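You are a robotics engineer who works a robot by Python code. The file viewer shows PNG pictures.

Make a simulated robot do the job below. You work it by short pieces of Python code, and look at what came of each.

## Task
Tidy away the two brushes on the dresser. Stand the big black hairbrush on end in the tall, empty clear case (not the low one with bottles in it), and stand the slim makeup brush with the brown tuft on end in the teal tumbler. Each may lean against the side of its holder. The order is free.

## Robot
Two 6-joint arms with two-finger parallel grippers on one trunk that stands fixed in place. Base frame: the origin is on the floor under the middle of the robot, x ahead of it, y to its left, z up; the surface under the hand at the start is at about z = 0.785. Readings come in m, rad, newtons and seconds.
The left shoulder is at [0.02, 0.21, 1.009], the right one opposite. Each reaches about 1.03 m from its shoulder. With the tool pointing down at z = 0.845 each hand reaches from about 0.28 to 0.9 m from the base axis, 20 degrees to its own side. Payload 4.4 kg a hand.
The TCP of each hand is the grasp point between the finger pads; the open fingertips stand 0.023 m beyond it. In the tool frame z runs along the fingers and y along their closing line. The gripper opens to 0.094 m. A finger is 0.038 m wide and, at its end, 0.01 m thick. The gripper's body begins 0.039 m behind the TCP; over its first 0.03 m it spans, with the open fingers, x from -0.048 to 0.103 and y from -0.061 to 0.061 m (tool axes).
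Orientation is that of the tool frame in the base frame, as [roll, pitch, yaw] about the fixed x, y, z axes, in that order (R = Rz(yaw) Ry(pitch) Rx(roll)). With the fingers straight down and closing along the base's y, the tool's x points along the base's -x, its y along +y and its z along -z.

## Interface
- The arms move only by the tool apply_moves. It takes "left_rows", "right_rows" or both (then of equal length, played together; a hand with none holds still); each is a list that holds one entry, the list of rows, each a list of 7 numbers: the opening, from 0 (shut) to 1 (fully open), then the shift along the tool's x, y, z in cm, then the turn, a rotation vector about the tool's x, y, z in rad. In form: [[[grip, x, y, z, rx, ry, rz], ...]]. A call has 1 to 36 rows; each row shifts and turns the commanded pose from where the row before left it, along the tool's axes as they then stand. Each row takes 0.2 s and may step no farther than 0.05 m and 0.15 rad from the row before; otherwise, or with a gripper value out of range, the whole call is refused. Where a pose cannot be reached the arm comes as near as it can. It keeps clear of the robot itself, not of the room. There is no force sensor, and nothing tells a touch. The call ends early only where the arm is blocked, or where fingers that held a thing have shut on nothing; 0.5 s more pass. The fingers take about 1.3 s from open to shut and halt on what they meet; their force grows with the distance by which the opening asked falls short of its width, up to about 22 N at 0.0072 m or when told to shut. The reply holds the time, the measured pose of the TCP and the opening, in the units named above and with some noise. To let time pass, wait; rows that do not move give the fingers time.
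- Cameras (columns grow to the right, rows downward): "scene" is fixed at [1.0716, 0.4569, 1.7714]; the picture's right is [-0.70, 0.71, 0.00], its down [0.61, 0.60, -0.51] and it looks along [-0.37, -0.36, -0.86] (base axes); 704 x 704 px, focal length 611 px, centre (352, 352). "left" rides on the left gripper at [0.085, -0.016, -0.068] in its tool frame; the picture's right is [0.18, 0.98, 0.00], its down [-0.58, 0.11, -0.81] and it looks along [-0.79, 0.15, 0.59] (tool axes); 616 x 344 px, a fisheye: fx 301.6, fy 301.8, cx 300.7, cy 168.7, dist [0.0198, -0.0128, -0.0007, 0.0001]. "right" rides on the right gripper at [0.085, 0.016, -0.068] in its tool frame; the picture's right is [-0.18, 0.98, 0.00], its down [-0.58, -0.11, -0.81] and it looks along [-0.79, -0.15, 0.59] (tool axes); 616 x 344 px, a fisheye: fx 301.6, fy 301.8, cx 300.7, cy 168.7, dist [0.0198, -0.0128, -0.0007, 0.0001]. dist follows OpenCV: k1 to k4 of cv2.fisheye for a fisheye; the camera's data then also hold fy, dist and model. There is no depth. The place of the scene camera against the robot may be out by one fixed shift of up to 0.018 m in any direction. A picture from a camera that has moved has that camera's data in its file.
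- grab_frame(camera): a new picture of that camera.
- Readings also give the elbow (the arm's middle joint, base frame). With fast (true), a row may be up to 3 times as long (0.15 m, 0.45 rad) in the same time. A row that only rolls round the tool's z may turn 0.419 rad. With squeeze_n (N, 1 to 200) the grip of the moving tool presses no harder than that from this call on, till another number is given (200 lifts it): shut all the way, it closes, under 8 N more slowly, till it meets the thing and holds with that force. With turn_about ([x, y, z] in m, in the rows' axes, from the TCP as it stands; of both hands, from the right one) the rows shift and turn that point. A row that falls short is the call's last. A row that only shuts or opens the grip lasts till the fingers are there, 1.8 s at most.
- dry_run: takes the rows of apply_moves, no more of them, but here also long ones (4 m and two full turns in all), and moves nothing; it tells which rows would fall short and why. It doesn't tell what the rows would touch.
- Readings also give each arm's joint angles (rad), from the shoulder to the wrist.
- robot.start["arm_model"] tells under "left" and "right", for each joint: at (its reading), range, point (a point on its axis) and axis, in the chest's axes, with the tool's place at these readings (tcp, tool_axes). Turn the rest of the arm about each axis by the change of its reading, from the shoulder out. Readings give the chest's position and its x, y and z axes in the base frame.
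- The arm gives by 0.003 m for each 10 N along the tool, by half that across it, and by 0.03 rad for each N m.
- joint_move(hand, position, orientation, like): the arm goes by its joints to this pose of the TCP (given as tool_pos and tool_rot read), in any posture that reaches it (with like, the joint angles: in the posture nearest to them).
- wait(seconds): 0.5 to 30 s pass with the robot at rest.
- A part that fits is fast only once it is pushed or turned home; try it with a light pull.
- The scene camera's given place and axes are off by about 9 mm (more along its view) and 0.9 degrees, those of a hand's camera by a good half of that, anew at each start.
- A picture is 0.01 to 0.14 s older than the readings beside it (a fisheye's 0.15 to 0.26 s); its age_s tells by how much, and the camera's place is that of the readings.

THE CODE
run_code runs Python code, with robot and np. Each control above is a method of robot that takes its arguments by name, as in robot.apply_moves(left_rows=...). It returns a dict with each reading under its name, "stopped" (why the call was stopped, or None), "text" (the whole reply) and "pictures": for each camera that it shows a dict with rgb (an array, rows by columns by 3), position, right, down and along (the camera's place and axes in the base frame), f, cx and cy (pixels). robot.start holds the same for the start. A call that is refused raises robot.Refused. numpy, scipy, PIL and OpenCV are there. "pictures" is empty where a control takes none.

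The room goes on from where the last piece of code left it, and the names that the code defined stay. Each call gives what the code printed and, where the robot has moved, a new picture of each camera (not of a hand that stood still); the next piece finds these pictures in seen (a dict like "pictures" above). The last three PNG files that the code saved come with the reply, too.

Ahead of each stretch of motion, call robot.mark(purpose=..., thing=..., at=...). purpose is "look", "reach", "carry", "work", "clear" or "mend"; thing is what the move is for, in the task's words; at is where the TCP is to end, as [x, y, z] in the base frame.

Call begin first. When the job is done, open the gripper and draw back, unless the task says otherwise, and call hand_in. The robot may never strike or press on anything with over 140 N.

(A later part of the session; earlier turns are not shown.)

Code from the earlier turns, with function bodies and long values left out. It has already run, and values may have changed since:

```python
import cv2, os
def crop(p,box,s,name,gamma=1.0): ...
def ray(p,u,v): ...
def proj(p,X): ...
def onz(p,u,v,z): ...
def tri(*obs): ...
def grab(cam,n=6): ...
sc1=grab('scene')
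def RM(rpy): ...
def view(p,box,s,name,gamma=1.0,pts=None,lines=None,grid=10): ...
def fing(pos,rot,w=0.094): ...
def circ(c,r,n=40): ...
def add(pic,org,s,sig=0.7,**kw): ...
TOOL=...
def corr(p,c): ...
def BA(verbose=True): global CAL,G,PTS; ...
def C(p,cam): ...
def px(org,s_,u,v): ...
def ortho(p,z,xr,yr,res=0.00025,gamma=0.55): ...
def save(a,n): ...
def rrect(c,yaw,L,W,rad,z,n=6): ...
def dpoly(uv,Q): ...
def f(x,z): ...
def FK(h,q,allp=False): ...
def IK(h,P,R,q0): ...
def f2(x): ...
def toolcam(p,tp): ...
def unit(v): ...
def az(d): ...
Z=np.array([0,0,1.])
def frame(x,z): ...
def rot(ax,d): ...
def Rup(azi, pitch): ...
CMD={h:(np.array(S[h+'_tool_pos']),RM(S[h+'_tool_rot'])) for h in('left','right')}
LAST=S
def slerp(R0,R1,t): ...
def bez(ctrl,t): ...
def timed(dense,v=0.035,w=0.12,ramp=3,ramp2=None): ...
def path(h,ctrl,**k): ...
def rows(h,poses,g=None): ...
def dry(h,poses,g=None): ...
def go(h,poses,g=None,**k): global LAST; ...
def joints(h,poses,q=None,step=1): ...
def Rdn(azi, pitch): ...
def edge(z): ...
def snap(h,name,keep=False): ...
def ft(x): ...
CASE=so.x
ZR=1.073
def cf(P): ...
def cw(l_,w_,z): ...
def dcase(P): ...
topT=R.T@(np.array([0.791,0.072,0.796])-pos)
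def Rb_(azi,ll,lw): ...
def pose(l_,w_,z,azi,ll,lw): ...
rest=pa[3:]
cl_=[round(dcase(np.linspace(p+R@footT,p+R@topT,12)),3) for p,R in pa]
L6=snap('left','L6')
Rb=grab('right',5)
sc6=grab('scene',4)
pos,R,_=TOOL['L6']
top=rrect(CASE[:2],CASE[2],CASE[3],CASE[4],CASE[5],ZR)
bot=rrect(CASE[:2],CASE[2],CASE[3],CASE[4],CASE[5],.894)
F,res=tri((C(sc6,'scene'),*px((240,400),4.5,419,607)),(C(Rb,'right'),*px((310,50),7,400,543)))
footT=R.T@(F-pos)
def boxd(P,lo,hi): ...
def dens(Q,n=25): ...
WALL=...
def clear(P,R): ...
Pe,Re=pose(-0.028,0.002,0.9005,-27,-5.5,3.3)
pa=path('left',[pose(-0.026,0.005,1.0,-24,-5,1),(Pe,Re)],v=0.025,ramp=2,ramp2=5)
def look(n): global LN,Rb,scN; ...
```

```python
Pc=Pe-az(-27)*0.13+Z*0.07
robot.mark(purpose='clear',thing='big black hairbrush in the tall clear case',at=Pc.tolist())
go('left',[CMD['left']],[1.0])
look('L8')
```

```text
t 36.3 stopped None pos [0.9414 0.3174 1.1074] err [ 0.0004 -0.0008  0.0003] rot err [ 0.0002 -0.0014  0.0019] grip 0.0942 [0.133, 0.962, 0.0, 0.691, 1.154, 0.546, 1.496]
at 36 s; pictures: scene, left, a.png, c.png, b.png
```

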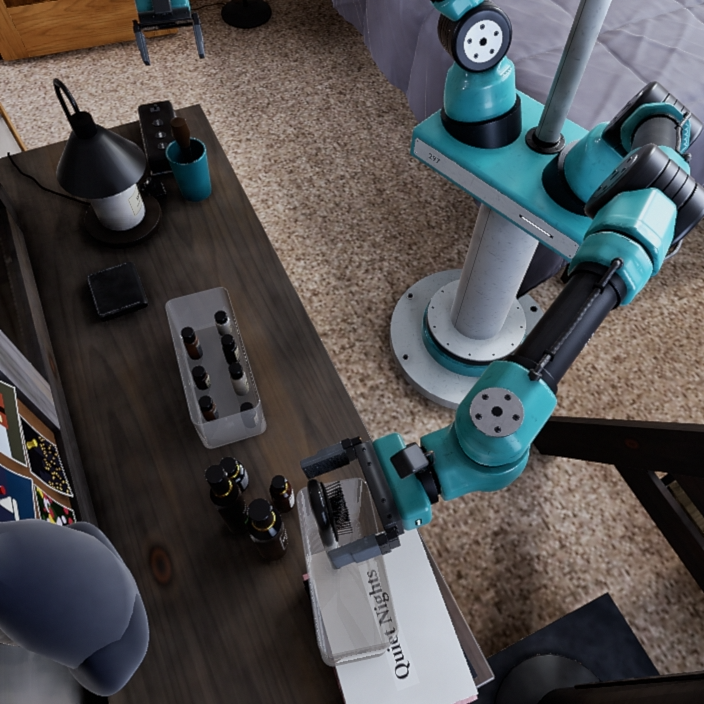

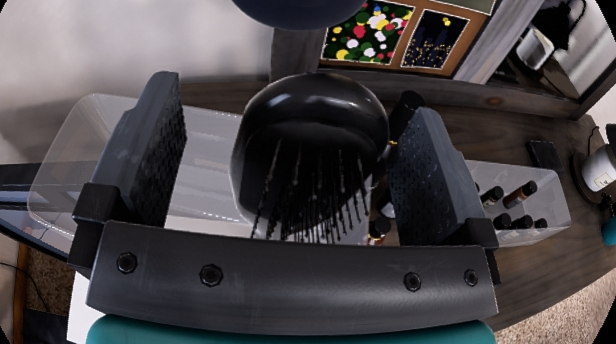

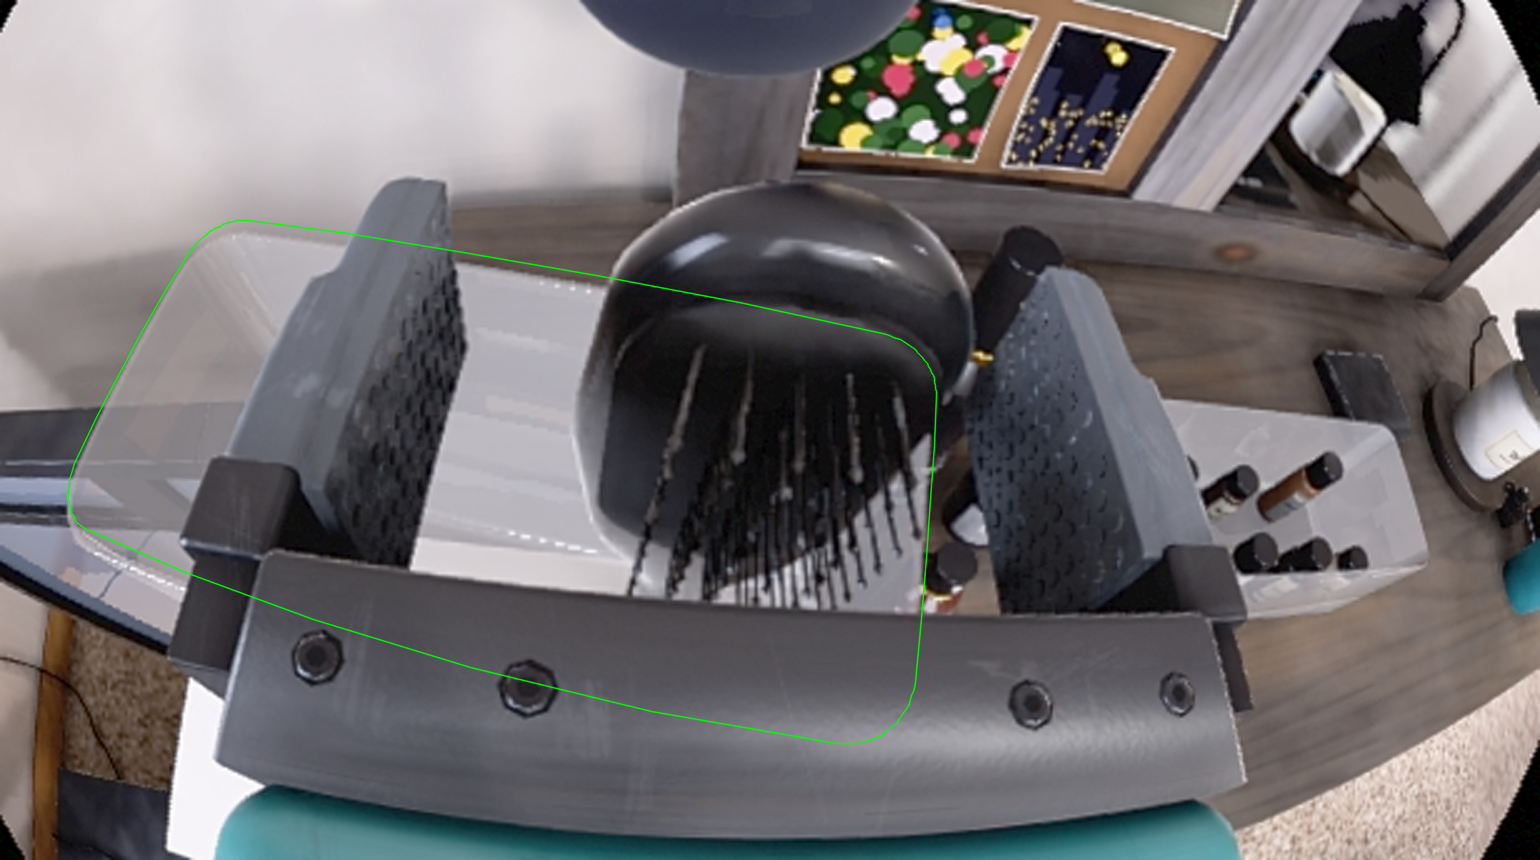

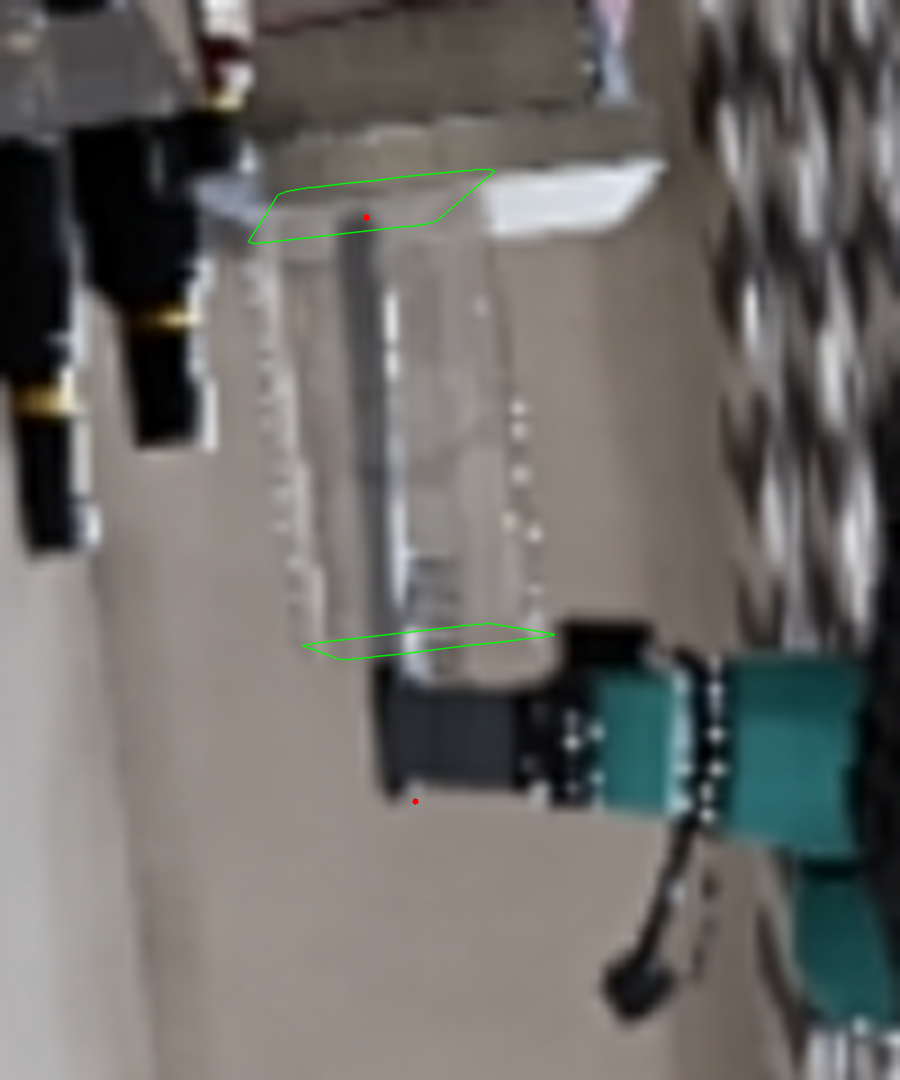

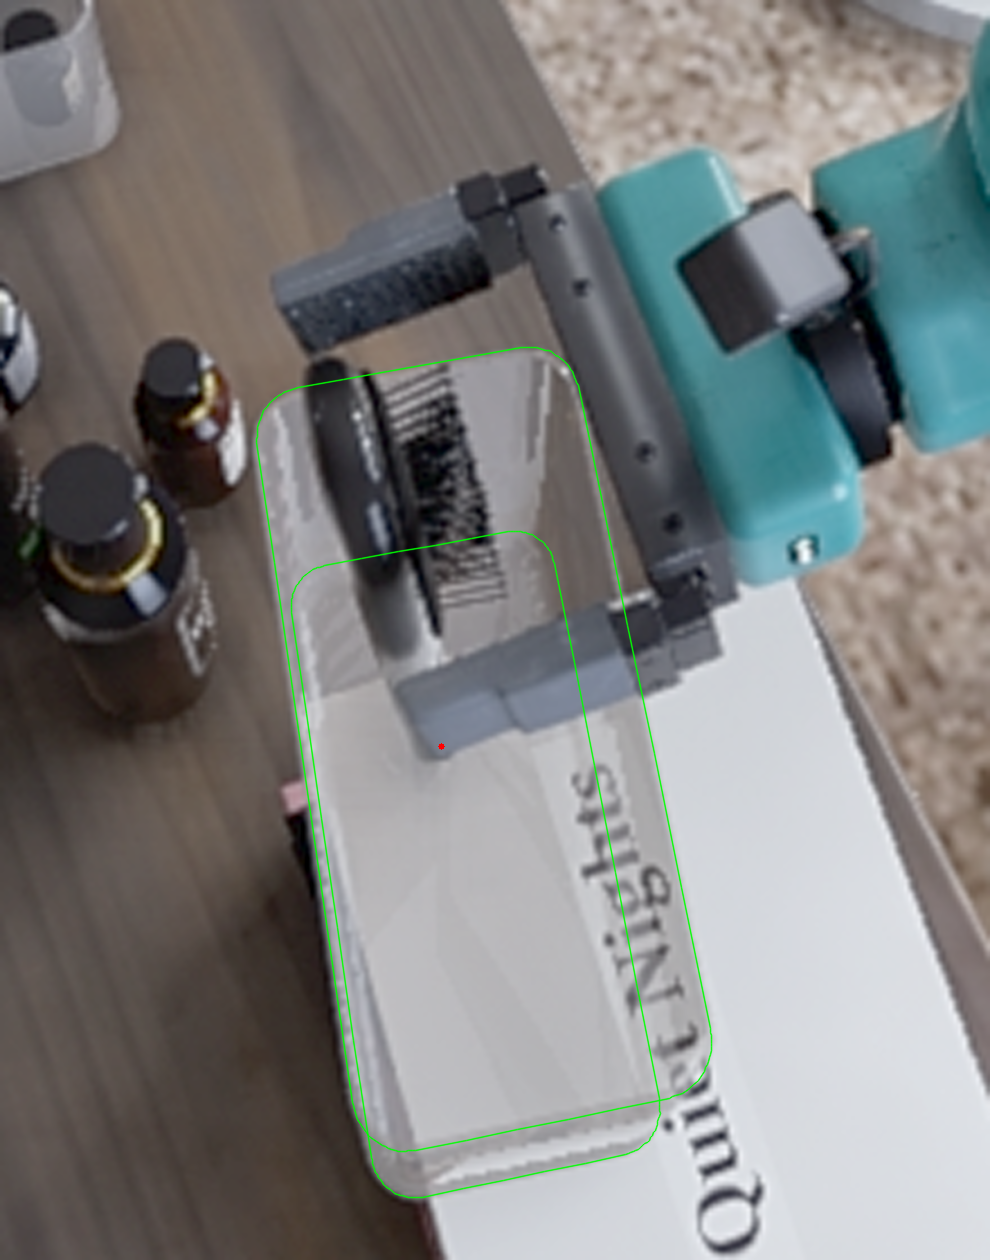

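```python
Pc=Pe+Re@np.array([0.05,0.01,-0.15])
robot.mark(purpose='clear',thing='big black hairbrush in the tall clear case',at=Pc.tolist())
pa=path('left',[(Pc,Re)],v=0.03,ramp=3,ramp2=2)
joints('left',pa,step=3)
go('left',pa)
look('L9');scA=scN;LA=LN
```

```text
0 [0.935 0.32  1.11 ] [0.14 0.94 0.   0.72 1.17 0.55 1.48] 0.0
3 [0.881 0.341 1.139] [0.17 0.77 0.   0.96 1.3  0.56 1.32] 0.0
6 [0.816 0.365 1.173] [0.21 0.61 0.   1.17 1.36 0.58 1.23] 0.0
7 [0.808 0.368 1.177] [0.22 0.59 0.   1.19 1.37 0.59 1.23] 0.0
t 38.4 stopped None pos [0.8091 0.3683 1.1783] err [ 0.0011 -0.      0.0012] rot err [ 0.0002 -0.0014  0.0019] grip 0.0942 [0.218, 0.586, 0.0, 1.192, 1.37, 0.588, 1.225]
at 38 s; pictures: scene, left, a.png, c.png, b.png
```

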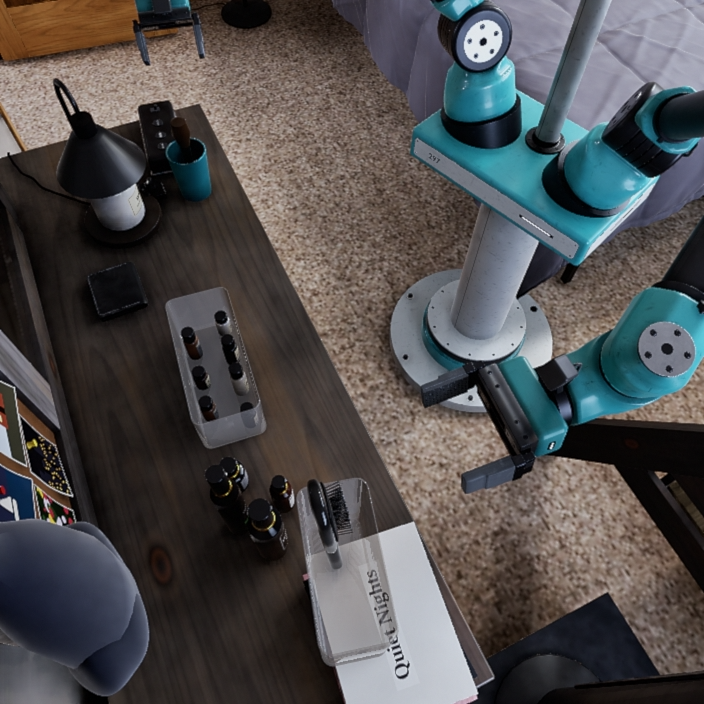

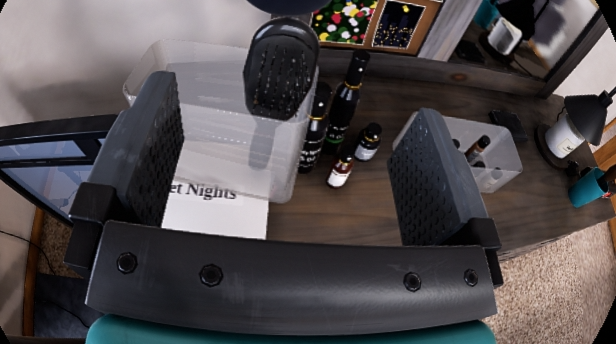

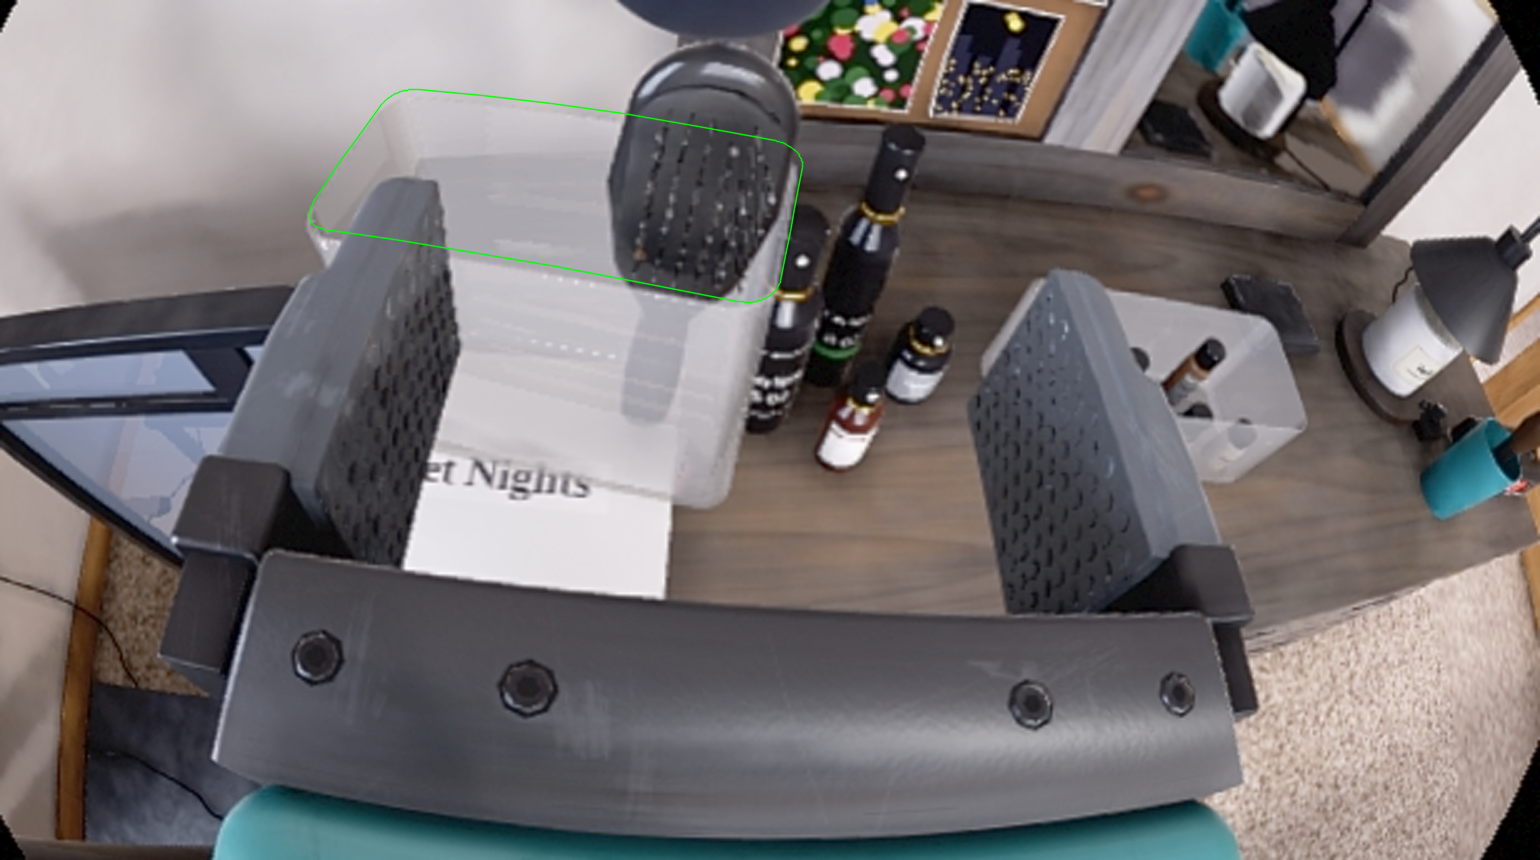

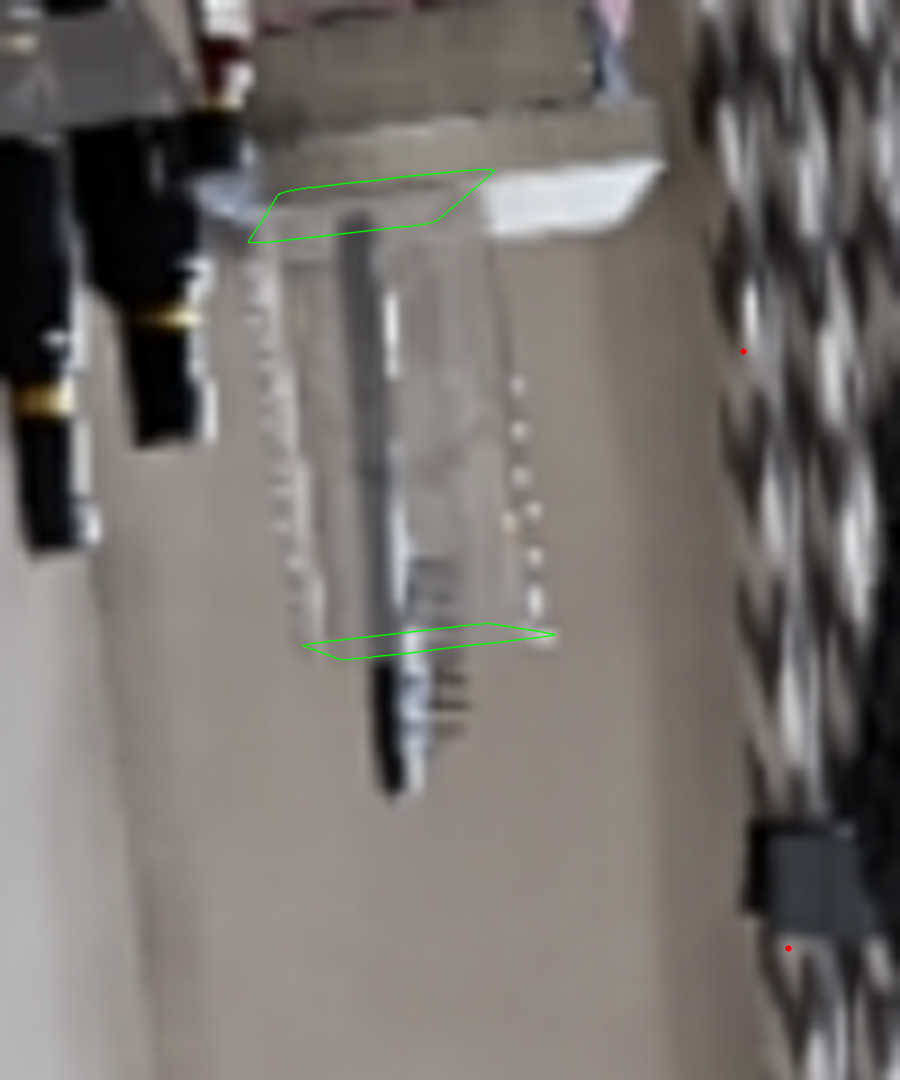

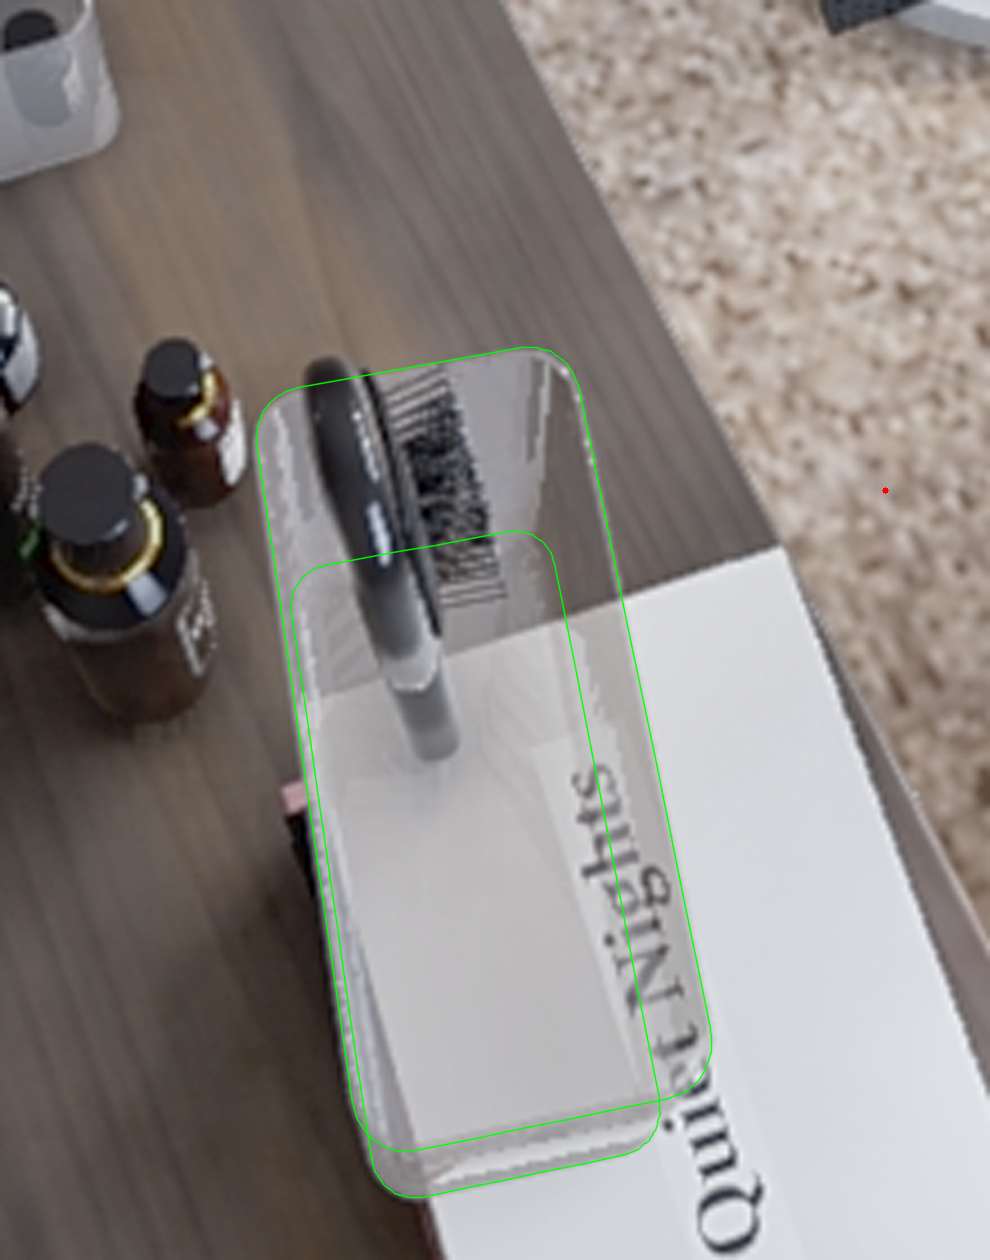

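```python
robot.wait(seconds=3)
scB=grab('scene',5);LB=grab('left',4)
Ft,_=tri((C(LB,'left'),*px((0,0),2.5,645,420)),(C(scB,'scene'),*px((240,400),4.5,438,745)))
Tp,_=tri((C(LB,'left'),*px((0,0),2.5,718,50)),(C(Rb,'right'),*px((320,50),9,408,802)))
print(Ft,Tp,'lean',np.degrees(np.arccos(unit(Tp-Ft)[2])))
g=lambda p:cv2.GaussianBlur(p['rgb'].astype(np.float32),(3,3),0)
d1=np.clip(np.abs(g(scB)-g(sc1)).max(2)*5,0,255).astype(np.uint8);d2=np.clip(np.abs(g(scB)-g(scA)).max(2)*5,0,255).astype(np.uint8)
save(np.hstack([d1,d2]),'a.png')
view(scB,(130,90,250,220),6,'b.png',0.6)
save(np.hstack([cv2.resize(p['rgb'][0:220,200:360],None,fx=4,fy=4) for p in(LA,LB)]),'c.png')
```

```text
[0.956  0.329  0.8866] [0.9542 0.303  1.1308] lean 6.091614710858539
at 41 s; pictures: scene, a.png, b.png, c.png
```

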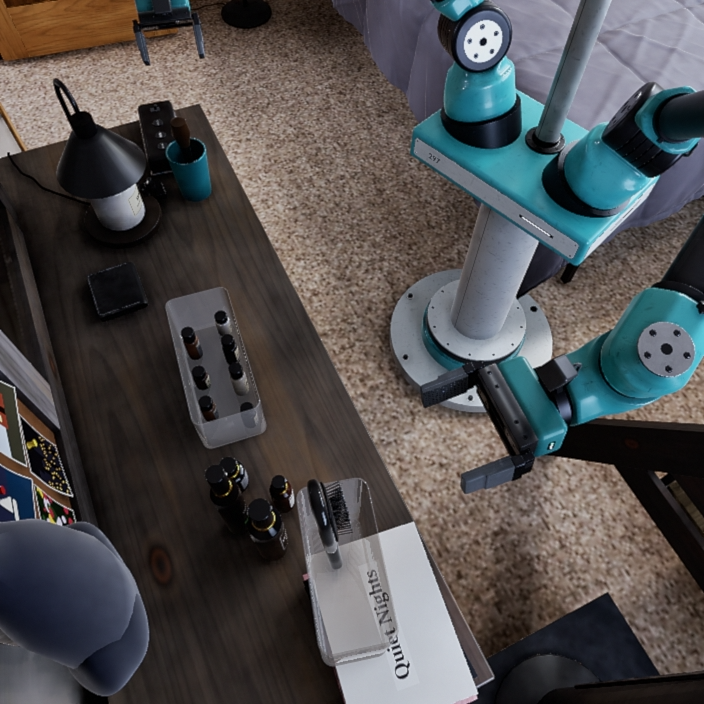

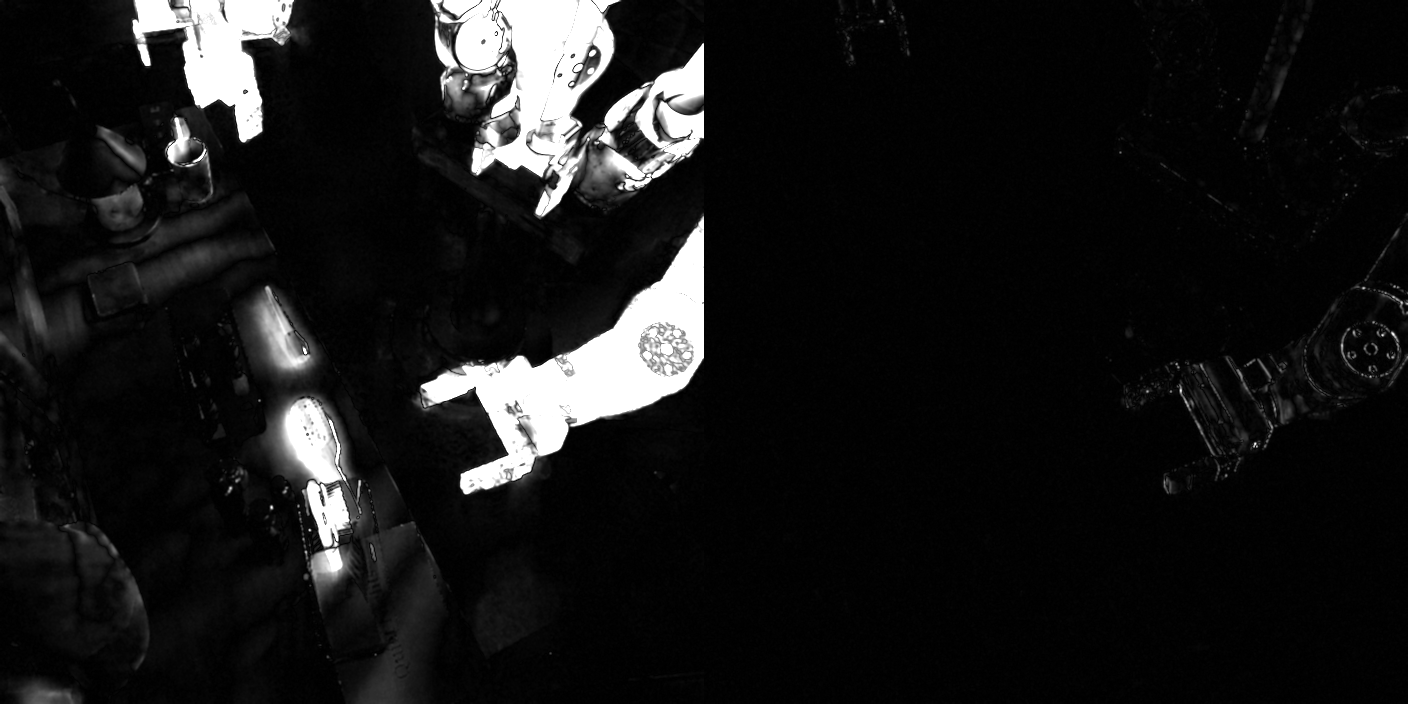

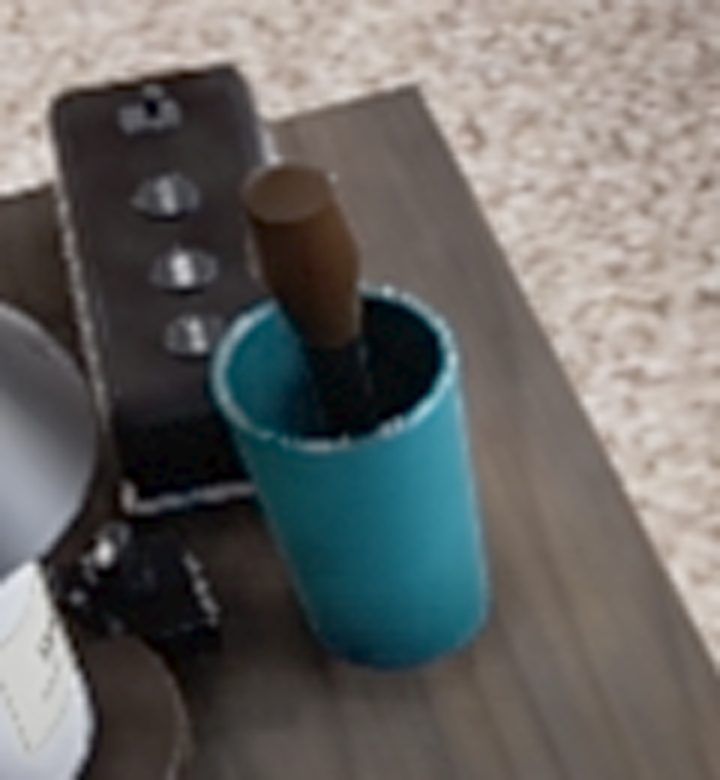

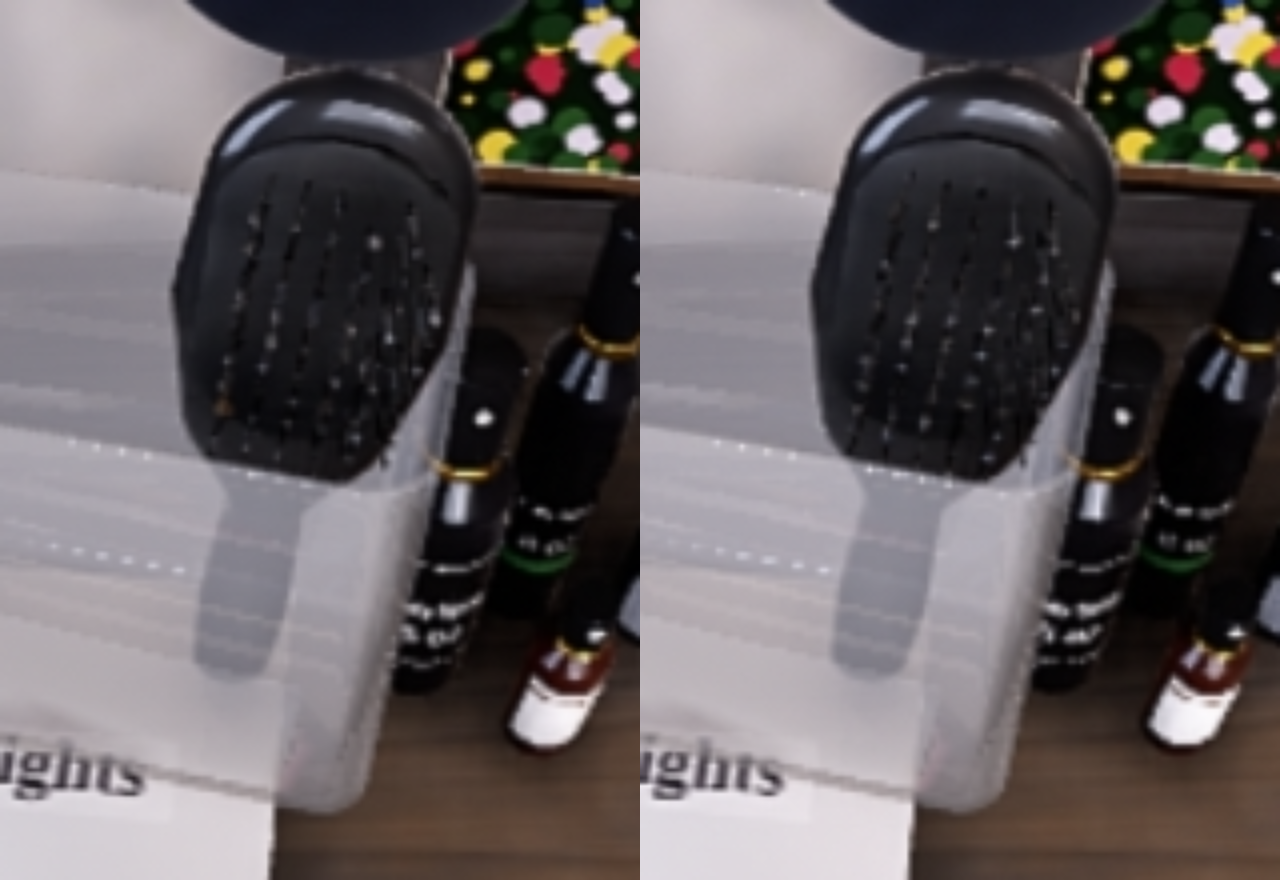

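Request:
hand_in()

```text
Handed in.
```

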